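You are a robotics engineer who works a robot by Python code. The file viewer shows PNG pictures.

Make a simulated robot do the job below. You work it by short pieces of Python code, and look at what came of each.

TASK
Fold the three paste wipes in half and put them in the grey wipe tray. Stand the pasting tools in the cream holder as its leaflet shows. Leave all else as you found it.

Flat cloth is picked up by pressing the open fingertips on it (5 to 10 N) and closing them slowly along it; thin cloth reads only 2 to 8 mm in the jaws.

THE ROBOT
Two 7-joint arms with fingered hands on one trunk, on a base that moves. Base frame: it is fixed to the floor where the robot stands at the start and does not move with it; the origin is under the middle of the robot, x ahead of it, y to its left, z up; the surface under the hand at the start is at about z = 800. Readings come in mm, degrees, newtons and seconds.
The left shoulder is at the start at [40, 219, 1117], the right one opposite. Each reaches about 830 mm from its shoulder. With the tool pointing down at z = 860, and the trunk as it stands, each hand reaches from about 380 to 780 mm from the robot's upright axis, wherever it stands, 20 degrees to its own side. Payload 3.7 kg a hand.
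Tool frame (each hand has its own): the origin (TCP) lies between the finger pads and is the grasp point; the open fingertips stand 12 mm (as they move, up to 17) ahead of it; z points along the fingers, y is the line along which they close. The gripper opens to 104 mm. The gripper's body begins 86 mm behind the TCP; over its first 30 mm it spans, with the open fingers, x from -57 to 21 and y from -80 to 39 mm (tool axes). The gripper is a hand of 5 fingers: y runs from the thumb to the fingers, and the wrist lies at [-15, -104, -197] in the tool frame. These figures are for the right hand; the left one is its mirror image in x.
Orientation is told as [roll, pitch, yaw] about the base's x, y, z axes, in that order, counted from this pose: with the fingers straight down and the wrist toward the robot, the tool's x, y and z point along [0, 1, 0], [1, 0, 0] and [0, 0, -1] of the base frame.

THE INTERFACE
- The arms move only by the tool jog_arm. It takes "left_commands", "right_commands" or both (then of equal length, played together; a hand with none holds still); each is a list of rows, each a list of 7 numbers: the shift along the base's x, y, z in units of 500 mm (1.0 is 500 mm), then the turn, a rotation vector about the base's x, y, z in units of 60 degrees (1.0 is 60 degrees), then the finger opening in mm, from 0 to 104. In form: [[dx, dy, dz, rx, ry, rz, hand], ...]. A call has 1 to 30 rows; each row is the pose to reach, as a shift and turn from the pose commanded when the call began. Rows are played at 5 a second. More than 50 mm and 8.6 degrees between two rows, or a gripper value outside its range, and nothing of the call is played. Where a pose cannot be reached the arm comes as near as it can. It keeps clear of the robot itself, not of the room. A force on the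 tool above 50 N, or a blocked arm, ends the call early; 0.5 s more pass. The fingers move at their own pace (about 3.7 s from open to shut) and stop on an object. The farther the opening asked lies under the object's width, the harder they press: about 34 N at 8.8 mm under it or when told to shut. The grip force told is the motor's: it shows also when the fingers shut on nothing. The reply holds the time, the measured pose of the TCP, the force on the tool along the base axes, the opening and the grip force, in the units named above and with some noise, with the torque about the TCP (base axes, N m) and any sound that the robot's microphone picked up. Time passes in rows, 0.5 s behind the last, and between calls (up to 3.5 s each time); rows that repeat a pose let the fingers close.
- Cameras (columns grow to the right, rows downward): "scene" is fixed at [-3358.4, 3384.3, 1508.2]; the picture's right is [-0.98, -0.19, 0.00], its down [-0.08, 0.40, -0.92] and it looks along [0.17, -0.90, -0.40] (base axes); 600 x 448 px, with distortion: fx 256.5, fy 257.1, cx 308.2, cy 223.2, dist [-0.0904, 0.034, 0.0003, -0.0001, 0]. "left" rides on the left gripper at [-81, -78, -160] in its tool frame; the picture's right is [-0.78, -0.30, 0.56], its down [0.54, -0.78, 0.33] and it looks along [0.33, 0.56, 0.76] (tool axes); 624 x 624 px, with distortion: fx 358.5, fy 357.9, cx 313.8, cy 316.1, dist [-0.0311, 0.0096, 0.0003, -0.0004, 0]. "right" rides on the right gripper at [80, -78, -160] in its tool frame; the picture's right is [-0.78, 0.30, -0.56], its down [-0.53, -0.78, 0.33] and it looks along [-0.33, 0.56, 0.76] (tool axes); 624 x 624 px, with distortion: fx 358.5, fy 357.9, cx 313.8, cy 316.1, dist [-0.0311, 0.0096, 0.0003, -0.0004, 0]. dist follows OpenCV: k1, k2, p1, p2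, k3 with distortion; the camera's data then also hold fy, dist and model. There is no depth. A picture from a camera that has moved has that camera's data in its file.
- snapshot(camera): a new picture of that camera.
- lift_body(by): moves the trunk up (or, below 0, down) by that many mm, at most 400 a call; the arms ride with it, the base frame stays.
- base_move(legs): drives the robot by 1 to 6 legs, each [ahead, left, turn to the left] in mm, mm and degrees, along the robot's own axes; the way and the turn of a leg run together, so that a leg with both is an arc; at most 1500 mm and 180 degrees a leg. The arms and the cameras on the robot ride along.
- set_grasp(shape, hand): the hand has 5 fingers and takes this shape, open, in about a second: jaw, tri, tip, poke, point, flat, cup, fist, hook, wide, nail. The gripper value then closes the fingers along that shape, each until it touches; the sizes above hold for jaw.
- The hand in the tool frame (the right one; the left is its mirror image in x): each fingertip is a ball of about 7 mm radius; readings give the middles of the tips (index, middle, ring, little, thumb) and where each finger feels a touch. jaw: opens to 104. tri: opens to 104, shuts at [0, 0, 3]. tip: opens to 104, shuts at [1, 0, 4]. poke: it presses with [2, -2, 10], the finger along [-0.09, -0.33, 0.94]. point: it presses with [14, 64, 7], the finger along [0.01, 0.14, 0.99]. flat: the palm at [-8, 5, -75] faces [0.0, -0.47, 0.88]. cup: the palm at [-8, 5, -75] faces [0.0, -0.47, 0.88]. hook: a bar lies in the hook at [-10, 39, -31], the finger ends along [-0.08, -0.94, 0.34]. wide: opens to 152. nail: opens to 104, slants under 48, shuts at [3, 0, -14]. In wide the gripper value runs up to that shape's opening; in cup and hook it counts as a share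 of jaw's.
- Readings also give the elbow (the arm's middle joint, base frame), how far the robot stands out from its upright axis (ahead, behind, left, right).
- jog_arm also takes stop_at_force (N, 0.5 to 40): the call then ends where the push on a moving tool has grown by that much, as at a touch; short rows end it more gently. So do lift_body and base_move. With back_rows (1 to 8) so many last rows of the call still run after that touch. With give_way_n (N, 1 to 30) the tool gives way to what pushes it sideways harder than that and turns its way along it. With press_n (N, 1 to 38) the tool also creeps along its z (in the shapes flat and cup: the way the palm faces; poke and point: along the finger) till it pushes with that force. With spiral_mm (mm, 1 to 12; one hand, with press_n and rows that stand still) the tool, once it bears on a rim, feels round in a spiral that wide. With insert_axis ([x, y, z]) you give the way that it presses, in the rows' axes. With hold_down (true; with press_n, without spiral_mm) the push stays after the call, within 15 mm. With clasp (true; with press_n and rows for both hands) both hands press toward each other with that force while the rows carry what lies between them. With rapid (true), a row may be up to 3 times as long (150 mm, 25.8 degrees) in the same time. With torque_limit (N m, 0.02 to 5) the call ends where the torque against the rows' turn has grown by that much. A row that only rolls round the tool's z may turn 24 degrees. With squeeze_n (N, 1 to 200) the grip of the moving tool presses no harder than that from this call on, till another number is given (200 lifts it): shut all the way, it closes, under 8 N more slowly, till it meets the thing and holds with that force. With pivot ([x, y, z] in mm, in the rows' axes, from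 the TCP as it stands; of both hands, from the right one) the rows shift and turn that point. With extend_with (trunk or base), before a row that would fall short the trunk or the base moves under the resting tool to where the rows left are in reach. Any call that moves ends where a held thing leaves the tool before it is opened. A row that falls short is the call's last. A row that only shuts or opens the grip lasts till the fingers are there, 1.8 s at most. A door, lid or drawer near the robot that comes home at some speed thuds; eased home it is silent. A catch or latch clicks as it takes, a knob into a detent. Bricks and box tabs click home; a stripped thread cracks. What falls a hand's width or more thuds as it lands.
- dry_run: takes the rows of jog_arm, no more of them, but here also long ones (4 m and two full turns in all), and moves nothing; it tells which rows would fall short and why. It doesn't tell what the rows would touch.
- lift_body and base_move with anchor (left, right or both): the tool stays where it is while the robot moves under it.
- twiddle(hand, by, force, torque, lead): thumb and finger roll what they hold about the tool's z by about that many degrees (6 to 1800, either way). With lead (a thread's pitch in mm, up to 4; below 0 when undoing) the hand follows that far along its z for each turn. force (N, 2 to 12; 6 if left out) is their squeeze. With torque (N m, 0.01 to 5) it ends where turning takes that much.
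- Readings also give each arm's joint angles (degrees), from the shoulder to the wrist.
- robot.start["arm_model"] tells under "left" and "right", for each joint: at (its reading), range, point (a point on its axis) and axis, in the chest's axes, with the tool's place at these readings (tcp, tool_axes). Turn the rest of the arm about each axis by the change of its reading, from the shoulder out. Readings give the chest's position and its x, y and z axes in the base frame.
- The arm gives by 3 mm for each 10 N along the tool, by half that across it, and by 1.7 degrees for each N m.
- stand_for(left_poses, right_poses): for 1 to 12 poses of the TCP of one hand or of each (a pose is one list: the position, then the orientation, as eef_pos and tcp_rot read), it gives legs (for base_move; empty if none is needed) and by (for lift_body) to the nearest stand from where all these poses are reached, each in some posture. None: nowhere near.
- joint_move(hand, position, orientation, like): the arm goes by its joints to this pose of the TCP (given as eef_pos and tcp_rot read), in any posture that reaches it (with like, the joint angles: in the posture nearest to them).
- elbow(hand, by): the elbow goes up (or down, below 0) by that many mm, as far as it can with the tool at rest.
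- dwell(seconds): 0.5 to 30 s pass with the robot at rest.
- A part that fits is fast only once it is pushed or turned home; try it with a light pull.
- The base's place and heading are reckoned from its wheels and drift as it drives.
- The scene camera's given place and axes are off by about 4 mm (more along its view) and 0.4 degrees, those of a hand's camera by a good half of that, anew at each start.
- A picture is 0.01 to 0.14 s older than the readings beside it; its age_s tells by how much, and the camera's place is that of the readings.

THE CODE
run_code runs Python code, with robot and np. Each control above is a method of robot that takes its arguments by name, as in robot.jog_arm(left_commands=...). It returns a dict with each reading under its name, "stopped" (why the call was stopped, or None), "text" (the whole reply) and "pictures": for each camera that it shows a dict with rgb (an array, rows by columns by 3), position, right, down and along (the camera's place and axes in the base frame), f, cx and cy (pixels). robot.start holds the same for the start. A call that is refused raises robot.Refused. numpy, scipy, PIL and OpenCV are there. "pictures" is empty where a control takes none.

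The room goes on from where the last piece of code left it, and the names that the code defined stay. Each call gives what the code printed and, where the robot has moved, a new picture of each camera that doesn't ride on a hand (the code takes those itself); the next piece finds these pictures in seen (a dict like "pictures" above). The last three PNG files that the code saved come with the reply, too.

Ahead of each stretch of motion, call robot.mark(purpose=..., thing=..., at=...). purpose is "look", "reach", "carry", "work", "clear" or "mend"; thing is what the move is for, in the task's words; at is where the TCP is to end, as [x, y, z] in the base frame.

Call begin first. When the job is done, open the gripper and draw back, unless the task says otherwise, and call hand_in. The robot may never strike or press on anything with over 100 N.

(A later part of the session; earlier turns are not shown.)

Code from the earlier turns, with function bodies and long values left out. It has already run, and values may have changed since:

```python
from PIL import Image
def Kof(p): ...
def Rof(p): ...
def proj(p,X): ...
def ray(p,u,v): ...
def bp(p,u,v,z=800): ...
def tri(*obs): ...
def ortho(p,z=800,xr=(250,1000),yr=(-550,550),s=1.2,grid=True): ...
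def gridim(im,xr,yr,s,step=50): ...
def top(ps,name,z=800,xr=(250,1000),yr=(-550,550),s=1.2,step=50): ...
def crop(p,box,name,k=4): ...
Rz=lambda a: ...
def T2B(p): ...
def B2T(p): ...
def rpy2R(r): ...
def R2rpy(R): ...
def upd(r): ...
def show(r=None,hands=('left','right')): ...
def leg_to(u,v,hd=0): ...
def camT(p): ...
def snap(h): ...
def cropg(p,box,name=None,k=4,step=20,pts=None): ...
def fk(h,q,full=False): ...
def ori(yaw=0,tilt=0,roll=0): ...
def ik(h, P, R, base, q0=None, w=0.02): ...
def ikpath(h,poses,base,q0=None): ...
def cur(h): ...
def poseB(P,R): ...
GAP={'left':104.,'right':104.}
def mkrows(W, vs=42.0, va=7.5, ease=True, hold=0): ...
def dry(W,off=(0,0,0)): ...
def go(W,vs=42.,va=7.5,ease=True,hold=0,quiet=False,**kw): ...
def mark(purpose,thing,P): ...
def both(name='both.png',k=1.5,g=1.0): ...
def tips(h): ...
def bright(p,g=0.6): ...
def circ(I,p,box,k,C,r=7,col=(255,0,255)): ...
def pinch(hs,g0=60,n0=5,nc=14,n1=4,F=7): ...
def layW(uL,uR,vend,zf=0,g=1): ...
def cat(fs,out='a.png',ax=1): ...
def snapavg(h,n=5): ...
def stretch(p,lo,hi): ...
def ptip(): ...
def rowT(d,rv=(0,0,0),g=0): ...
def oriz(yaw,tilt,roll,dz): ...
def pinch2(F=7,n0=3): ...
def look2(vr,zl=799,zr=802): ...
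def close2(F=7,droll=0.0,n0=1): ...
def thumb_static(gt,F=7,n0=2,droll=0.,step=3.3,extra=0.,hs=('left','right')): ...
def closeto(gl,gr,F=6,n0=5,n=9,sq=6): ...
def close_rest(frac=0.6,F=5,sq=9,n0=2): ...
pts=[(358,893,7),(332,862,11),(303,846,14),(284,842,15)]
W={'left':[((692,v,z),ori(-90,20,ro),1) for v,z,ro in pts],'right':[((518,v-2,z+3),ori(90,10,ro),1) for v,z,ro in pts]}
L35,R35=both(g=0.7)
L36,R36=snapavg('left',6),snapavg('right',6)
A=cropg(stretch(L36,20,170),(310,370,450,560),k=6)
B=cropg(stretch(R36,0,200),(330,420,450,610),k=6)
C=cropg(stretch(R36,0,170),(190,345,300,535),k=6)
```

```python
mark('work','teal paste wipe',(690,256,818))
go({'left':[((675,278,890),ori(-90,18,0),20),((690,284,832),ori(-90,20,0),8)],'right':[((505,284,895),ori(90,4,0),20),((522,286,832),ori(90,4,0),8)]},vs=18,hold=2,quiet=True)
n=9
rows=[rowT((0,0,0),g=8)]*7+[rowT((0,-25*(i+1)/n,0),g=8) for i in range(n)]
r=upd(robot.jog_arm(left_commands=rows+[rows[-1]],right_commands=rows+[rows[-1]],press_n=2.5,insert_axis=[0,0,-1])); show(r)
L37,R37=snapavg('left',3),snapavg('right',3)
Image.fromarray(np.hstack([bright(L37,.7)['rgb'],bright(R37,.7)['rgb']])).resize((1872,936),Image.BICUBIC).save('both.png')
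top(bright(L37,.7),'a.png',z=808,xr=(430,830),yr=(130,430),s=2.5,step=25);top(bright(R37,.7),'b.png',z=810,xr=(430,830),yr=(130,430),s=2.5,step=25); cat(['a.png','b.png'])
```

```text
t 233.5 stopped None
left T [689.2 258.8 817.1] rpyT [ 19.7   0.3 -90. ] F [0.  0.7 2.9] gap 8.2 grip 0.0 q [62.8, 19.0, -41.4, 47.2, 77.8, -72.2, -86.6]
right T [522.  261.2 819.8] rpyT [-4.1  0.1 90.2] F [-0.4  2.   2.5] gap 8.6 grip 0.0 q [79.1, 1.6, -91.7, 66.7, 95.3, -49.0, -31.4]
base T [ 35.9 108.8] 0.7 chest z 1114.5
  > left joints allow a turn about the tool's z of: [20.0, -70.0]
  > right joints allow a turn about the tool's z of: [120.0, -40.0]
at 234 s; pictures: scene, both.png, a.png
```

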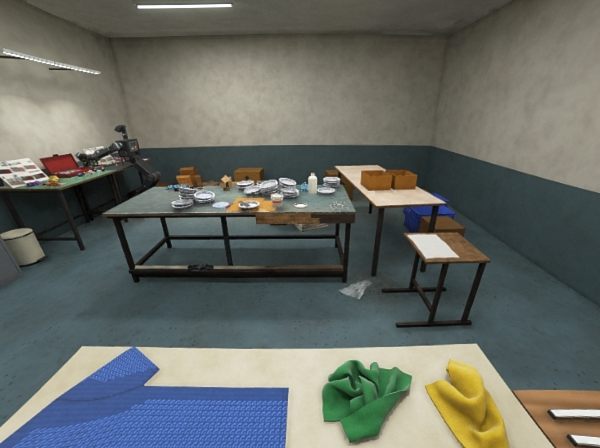

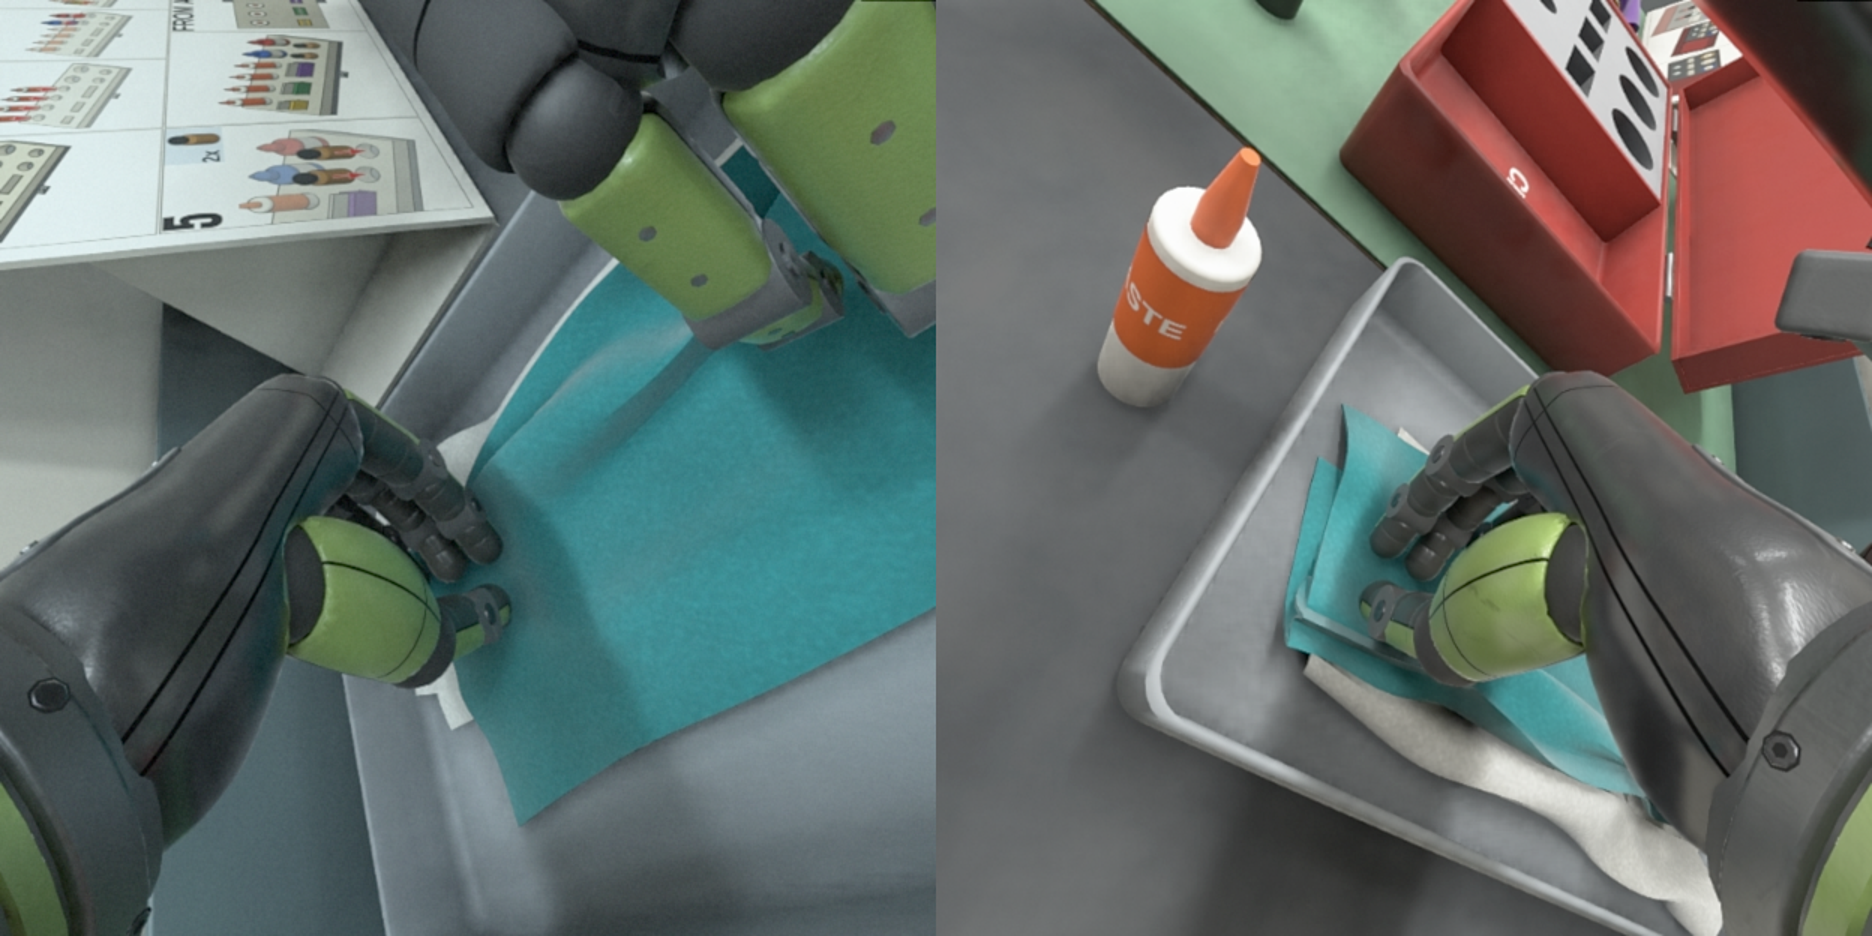

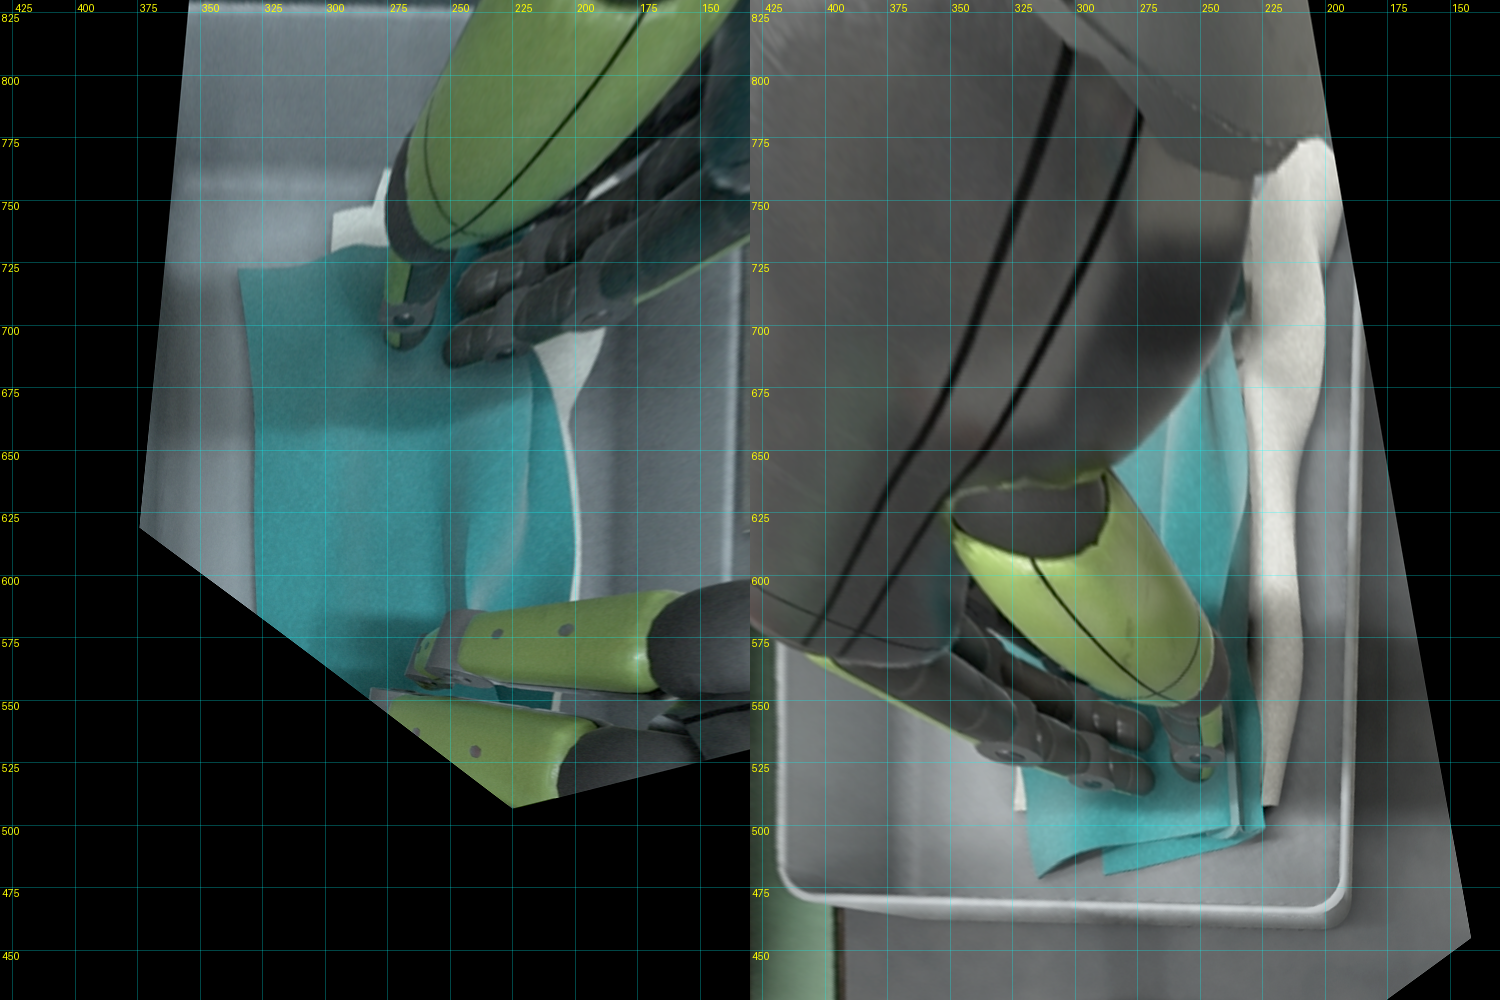

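```python
mark('work','teal paste wipe',(692,280,817))
PL,_=cur('left'); PR,_=cur('right')
go({'left':[(PL+[0,2,16],None,8),((693,296,834),None,8),((694,302,824),None,8)],'right':[(PR+[0,0,18],None,8),((505,262,880),None,25),((470,250,945),ori(90,3,1),50)]},vs=22,hold=1,quiet=True)
n=8
rows=[rowT((0,0,0),g=8)]*6+[rowT((0,-19*(i+1)/n,0),g=8) for i in range(n)]
r=upd(robot.jog_arm(left_commands=rows+[rows[-1]],press_n=2.5,insert_axis=[0,0,-1])); show(r,['left'])
PL,_=cur('left')
mark('clear','teal paste wipe',(600,235,985))
go({'left':[(PL+[0,0,22],None,8),((670,262,905),ori(-90,16),30),((600,225,985),ori(-90,5,0),66)],'right':[((470,250,960),None,54),((450,240,980),None,62),((425,222,990),ori(90,1,0.5),66)]},vs=34)
def looktray():
    a,b=snapavg('left',3),snapavg('right',3)
    Image.fromarray(np.hstack([bright(a,.7)['rgb'],bright(b,.7)['rgb']])).resize((1872,936),Image.BICUBIC).save('both.png')
    top(bright(a,.7),'a.png',z=810,xr=(430,830),yr=(130,430),s=2.5,step=25);top(bright(b,.7),'b.png',z=812,xr=(430,830),yr=(130,430),s=2.5,step=25); cat(['a.png','b.png']); return a,b
L38,R38=looktray()
```

```text
t 238.7 stopped None
left T [694.8 282.9 818.1] rpyT [ 19.7   0.3 -90. ] F [0.2 0.6 2.5] gap 8.6 grip 0.1 q [63.9, 19.6, -39.7, 43.2, 78.4, -73.7, -90.7]
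base T [ 35.9 108.8] 0.7 chest z 1113.8
  > left joints allow a turn about the tool's z of: [10.0, -70.0]
t 240.7 stopped None
left T [599.6 225.6 984.9] rpyT [  5.2   0.  -89.7] F [ 0.5 -0.2  0.3] gap 65.1 grip 0.1 q [72.4, 22.1, -38.2, 68.5, 83.3, -97.4, -53.7]
right T [425.6 221.6 990.4] rpyT [-1.  -0.7 89.8] F [0.8 0.5 0. ] gap 64.7 grip 0.1 q [96.5, 14.4, -84.3, 97.4, 100.1, -58.7, -6.5]
base T [ 35.9 108.8] 0.7 chest z 1115.0
  > left joints allow a turn about the tool's z of: [50.0, -110.0]
  > right joints allow a turn about the tool's z of: [160.0, -110.0]
at 241 s; pictures: scene, both.png, a.png
```

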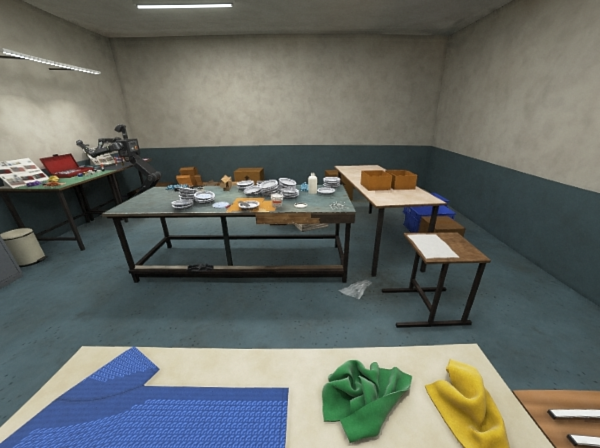

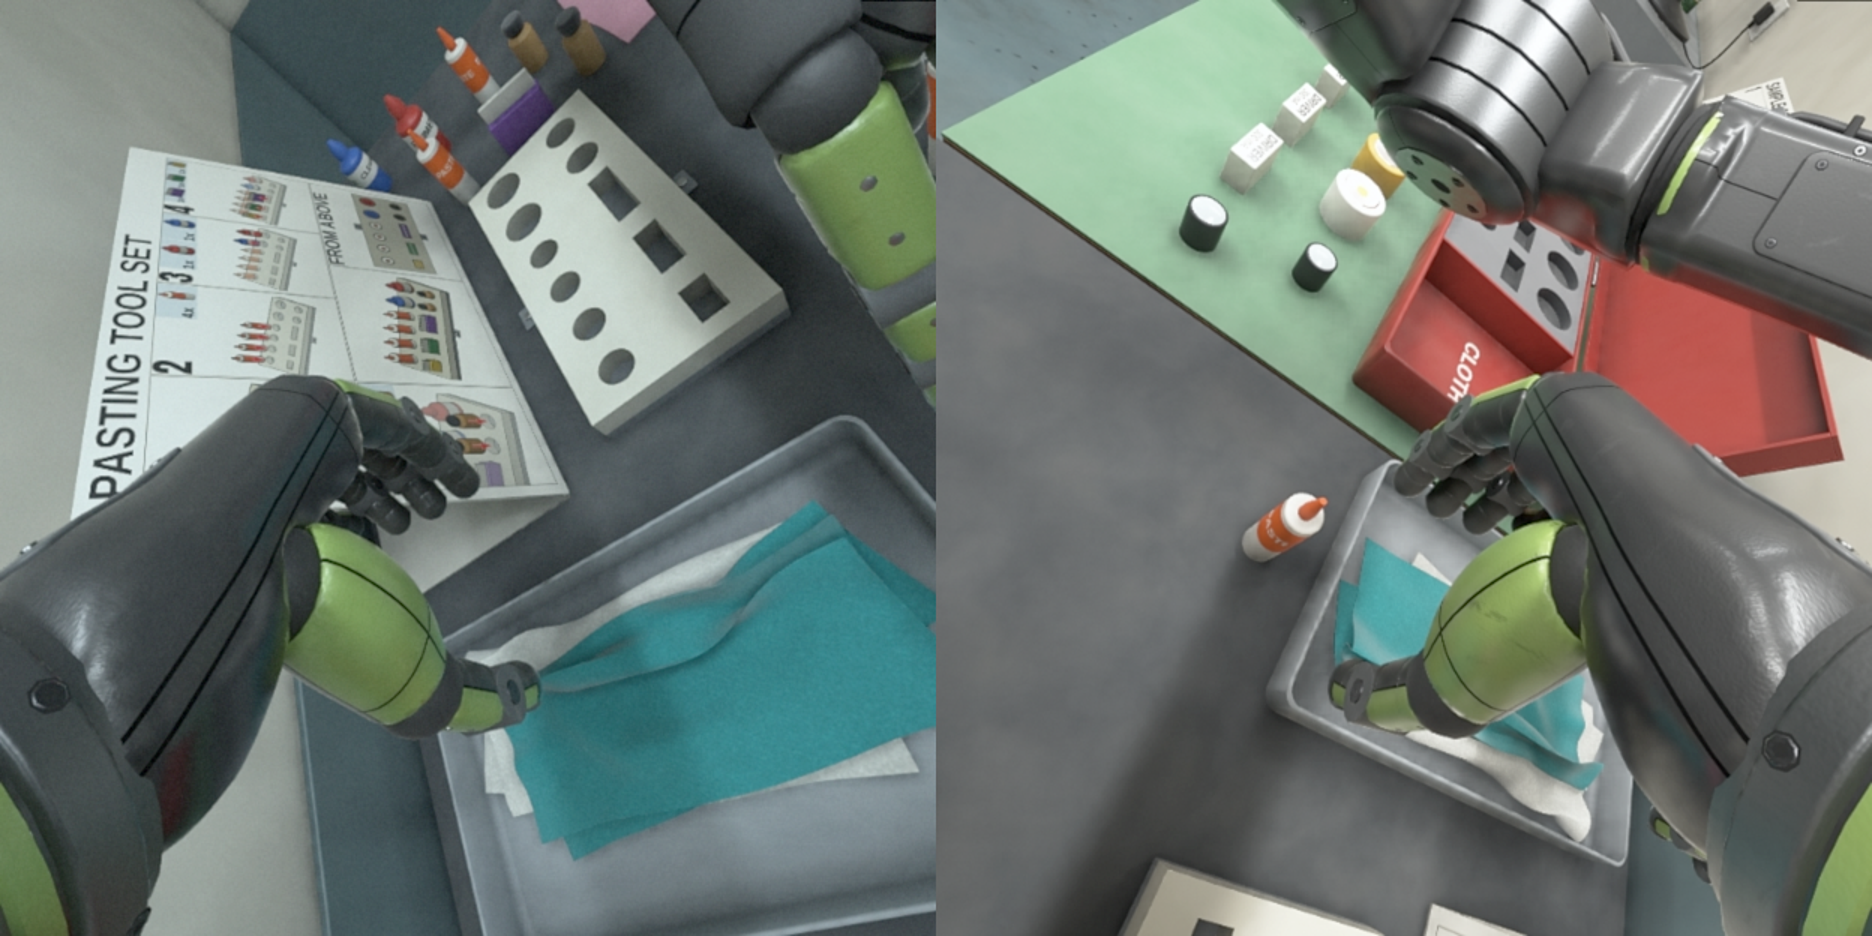

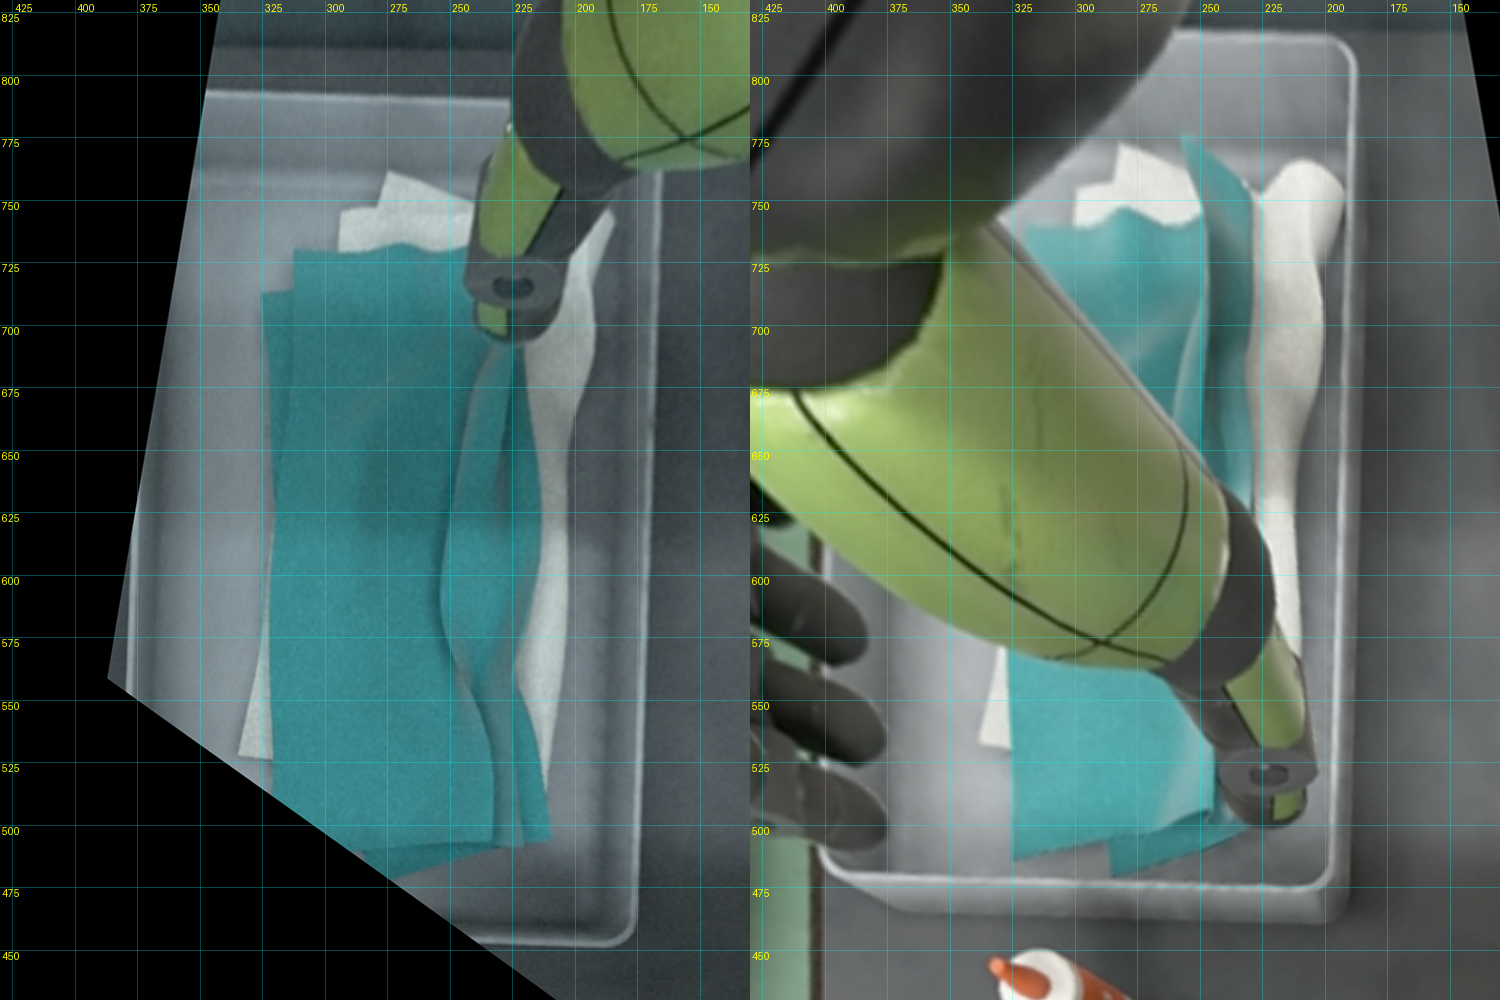

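```python
Rn=ori(90,13,-8); ti=np.array([6,11.5,4.])
mark('work','teal paste wipe',(503,284,816))
go({'right':[(np.array([485,300,890])-Rn@ti,Rn,25),(np.array([497,315,824])-Rn@ti,Rn,8)]},vs=16,hold=2,quiet=True)
print(tips('right')[[0,1,4]])
n=8
rows=[rowT((0,0,0),g=8)]*7+[rowT((0,-20*(i+1)/n,0),g=8) for i in range(n)]
r=upd(robot.jog_arm(right_commands=rows+[rows[-1]],press_n=2.5,insert_axis=[0,0,-1])); show(r,['right']); print(tips('right')[[0,1,4]])
PR,_=cur('right')
mark('clear','teal paste wipe',(430,225,990))
go({'right':[(PR+[0,0,22],None,8),((480,270,925),ori(90,6,-2),35),((432,228,990),ori(90,1,0.5),66)]},vs=34)
L39,R39=looktray()
```

```text
[[496.6 313.9 825.3]
 [513.5 315.6 828.6]
 [501.4 296.6 830.1]]
t 247.6 stopped None
right T [500.7 285.8 820.1] rpyT [-13.2   7.7  88.4] F [-0.3  1.9  2.6] gap 8.6 grip 0.1 q [80.6, -4.0, -93.9, 72.6, 75.4, -53.0, -13.3]
base T [ 35.9 108.8] 0.7 chest z 1114.7
  > right_touch: [[10.0, 10.9, 11.9], -, -, -, -]
  > right joints allow a turn about the tool's z of: [100.0, -40.0]
[[496.7 296.2 812.5]
 [512.1 296.1 817.4]
 [501.1 273.5 818.7]]
t 249.5 stopped None
right T [432.4 226.5 989. ] rpyT [-1.  -0.3 89.9] F [-0.2  0.2 -0.6] gap 64.0 grip 0.1 q [90.4, 12.0, -76.9, 95.0, 94.7, -65.9, -7.0]
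base T [ 35.9 108.8] 0.7 chest z 1113.6
  > right joints allow a turn about the tool's z of: [150.0, -100.0]
at 249 s; pictures: scene, both.png, a.png
```

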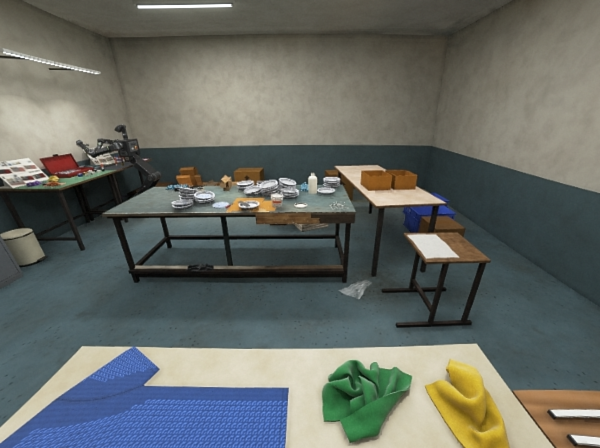

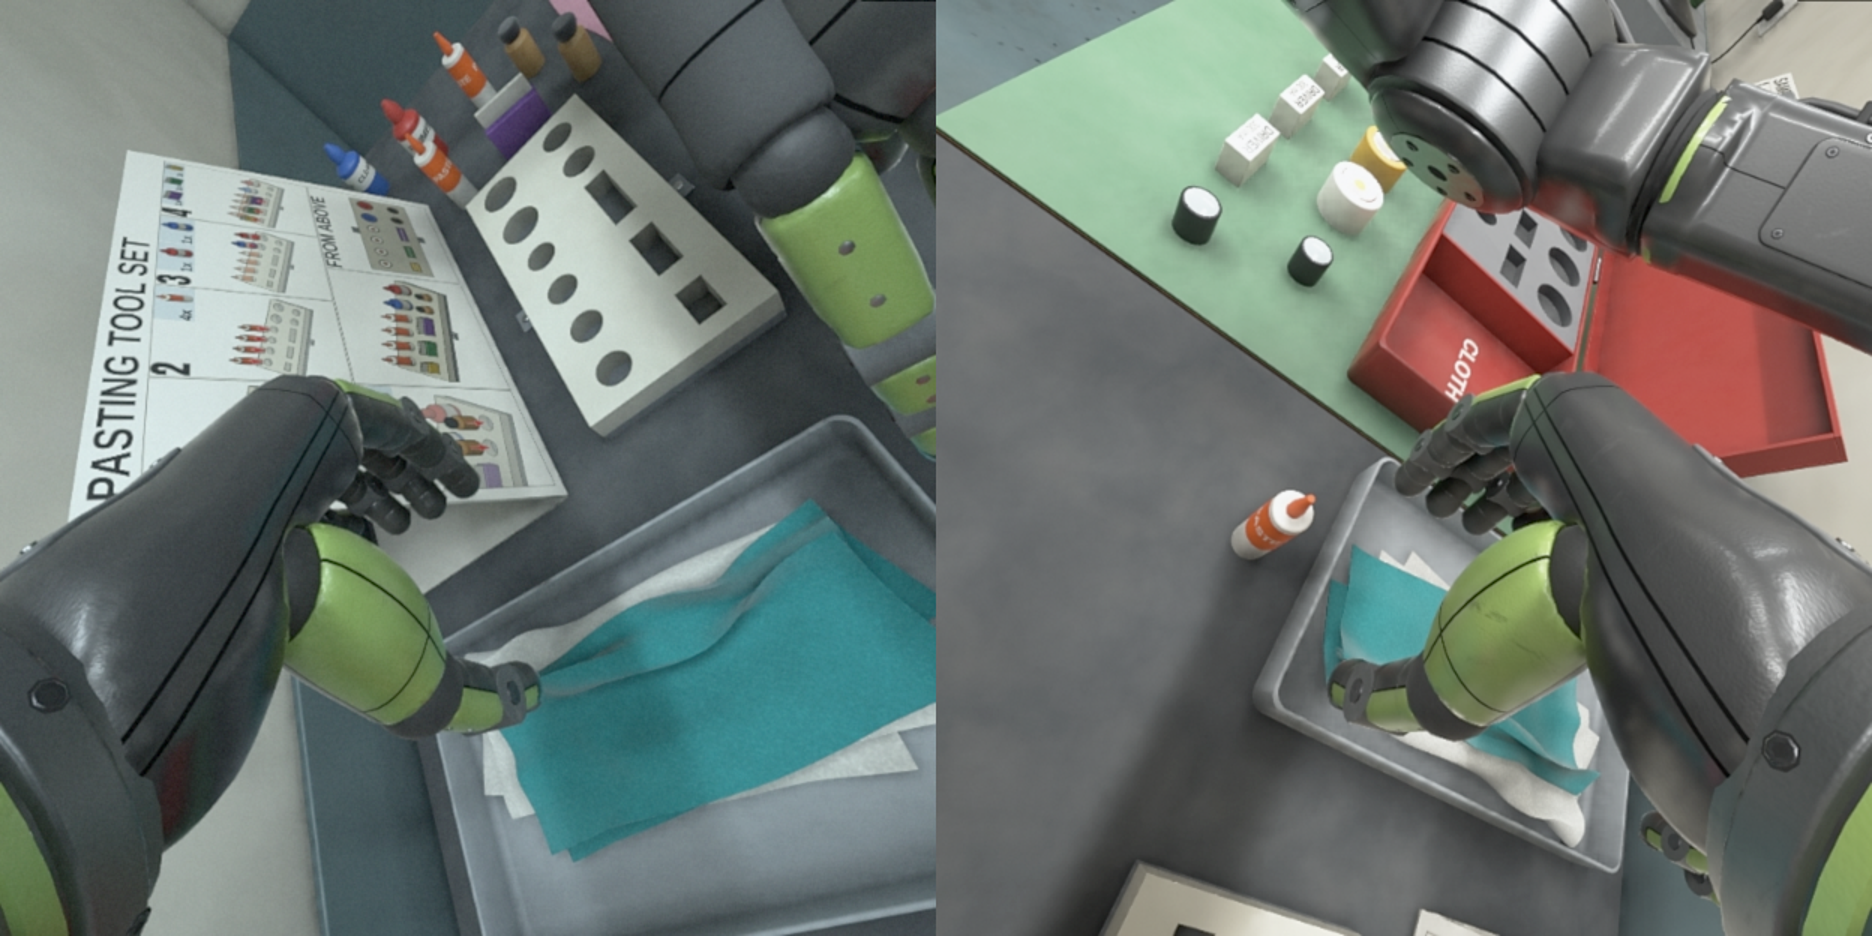

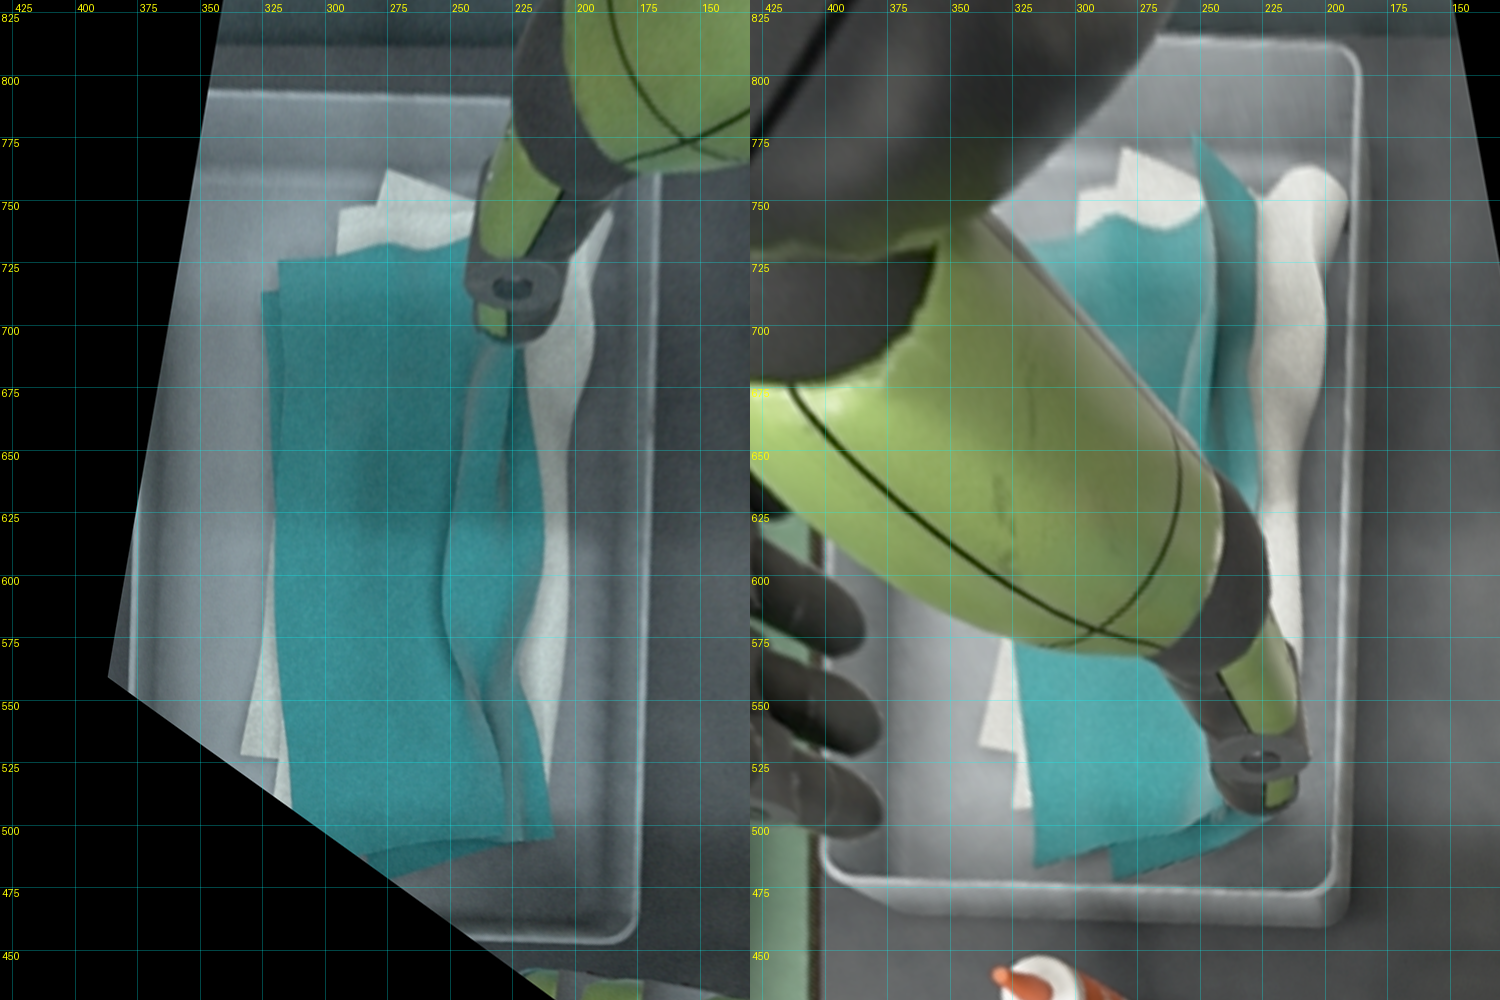

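```python
mark('reach','pink paste wipe',(347,-362,868))
r=upd(robot.base_move(legs=[leg_to(-170,-265)])); show(r)
W={'left':[((355,-310,945),ori(-90,2,-0.3),66),((347,-362,870),ori(-90,1,-0.3),66)],'right':[((190,-305,945),ori(90,1,0.6),66),((176,-360,870),ori(90,1,0.6),66)]}
dry(W)
go(W,vs=36,hold=1)
L40,R40=look2((-535,-185))
```

```text
t 258.8 stopped stopped in leg 1: the robot was blocked (base on something outside, right, 0.16 m up); the commanded pose is now the measured one
left T [441.9 -72.9 985. ] rpyT [  5.1   0.  -90.7] F [ 0.3 -0.6  0.3] gap 65.1 grip 0.2 q [72.9, 22.3, -39.2, 68.2, 84.2, -97.0, -53.7]
right T [274.7 -69.1 989. ] rpyT [-1.  -0.3 89.2] F [ 0.1  0.4 -0.3] gap 64.4 grip 0.1 q [90.3, 12.0, -76.9, 94.8, 94.8, -65.9, -7.1]
base T [-127.7 -187.8] -0.2 chest z 1113.6
  > stops so far: 1
  > stopped in leg 1: the robot was blocked (base on something outside, right, 0.16 m up); the commanded pose is now the measured one
every row is in reach
left fingertips at the last pose, as now bent (base frame): [[409.0, -332.0, 865.0], [426.0, -329.0, 866.0], [442.0, -327.0, 870.0], [457.0, -325.0, 882.0], [401.0, -251.0, 866.0]]
right fingertips at the last pose, as now bent (base frame): [[226.0, -283.0, 866.0], [243.0, -280.0, 866.0], [260.0, -277.0, 870.0], [274.0, -272.0, 883.0], [247.0, -362.0, 866.0]]
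t 262.5 stopped None
left T [ 347.9 -360.8  869.9] rpyT [  1.1  -0.2 -90.1] F [ 0.3 -0.5  0.3] gap 65.1 grip 0.1 q [71.2, -2.2, -69.4, 68.0, 79.7, -67.4, -27.7]
right T [ 176.6 -359.1  869.7] rpyT [-0.8 -0.5 90.1] F [ 0.3  0.2 -0.3] gap 64.4 grip 0.1 q [66.0, 72.2, -73.9, 132.3, 101.2, -58.1, -37.7]
base T [-127.7 -187.8] -0.2 chest z 1113.7
  > left joints allow a turn about the tool's z of: [40.0, -110.0]
  > right joints allow a turn about the tool's z of: [30.0, -190.0]
  > stops so far: 1
at 262 s; pictures: scene, both.png, a.png
```

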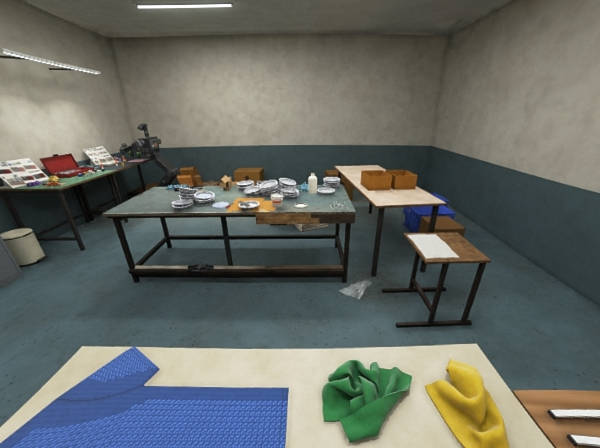

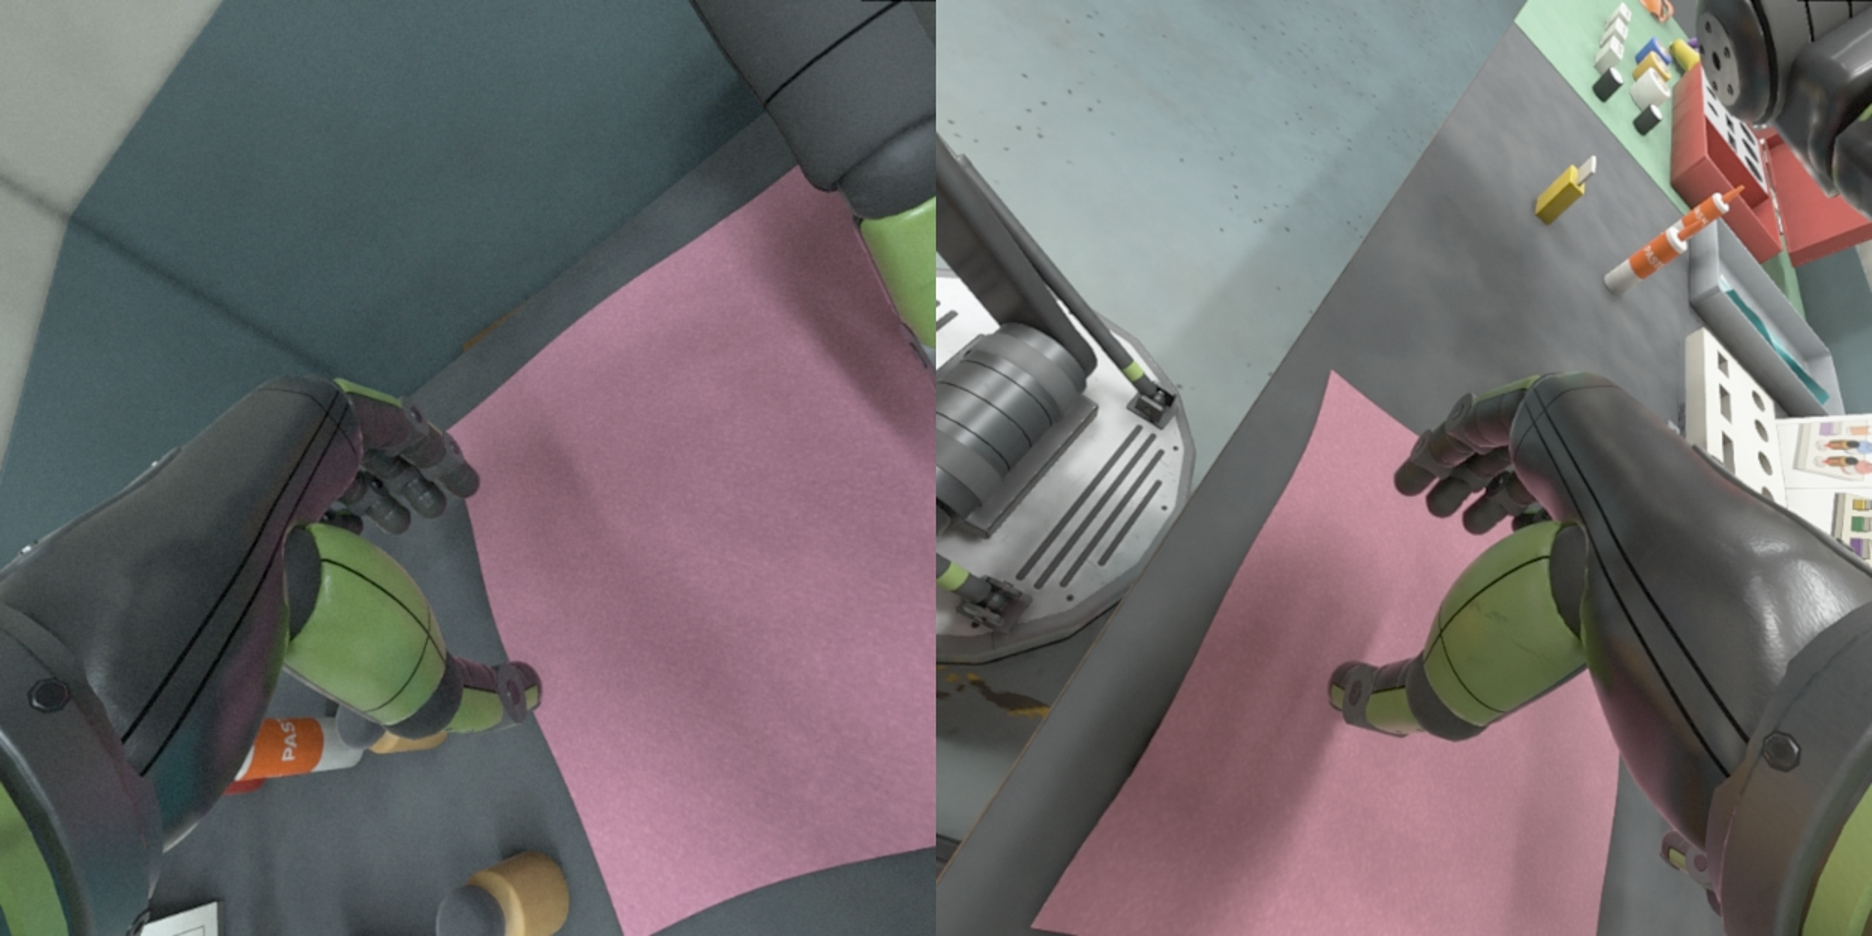

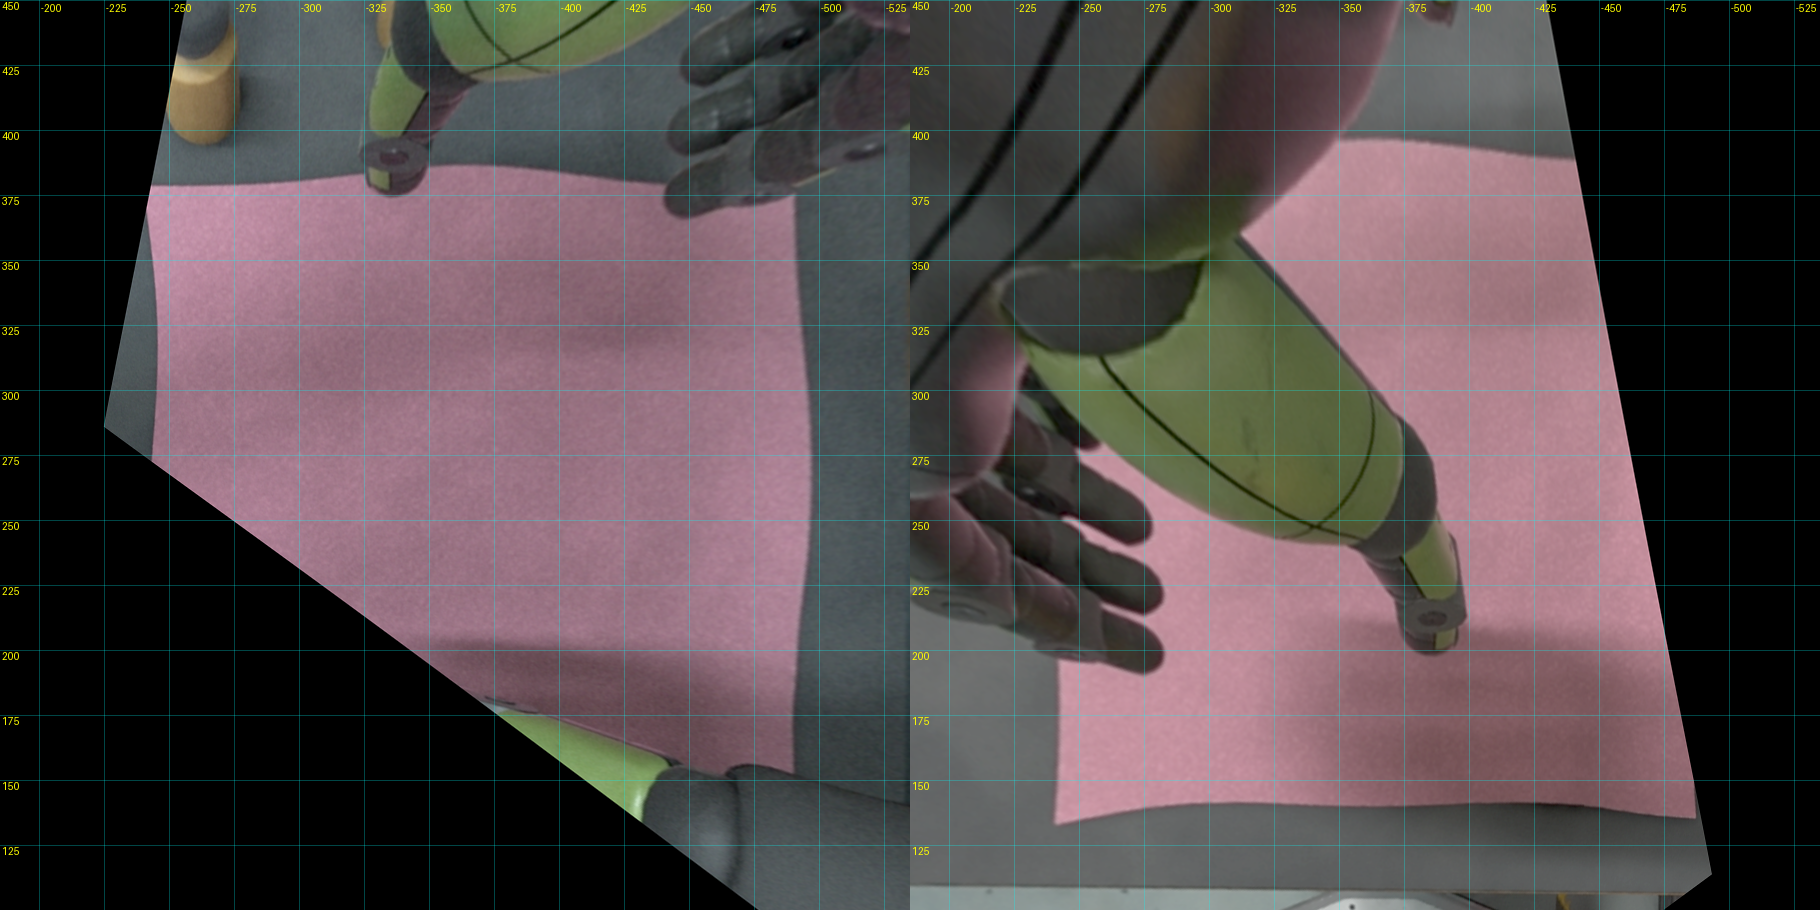

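```python
import inspect
print(cur('left'),cur('right'),GAP)
look2((-520,-200))
```

```text
(array([ 347.9, -360.8,  869.9]), array([[ 1., -0.,  0.],
       [-0., -1., -0.],
       [ 0.,  0., -1.]])) (array([ 176.6, -359.1,  869.7]), array([[-1., -0.,  0.],
       [-0.,  1.,  0.],
       [-0.,  0., -1.]])) {'left': 66.0, 'right': 66.0}
at 262 s; pictures: both.png, a.png
```

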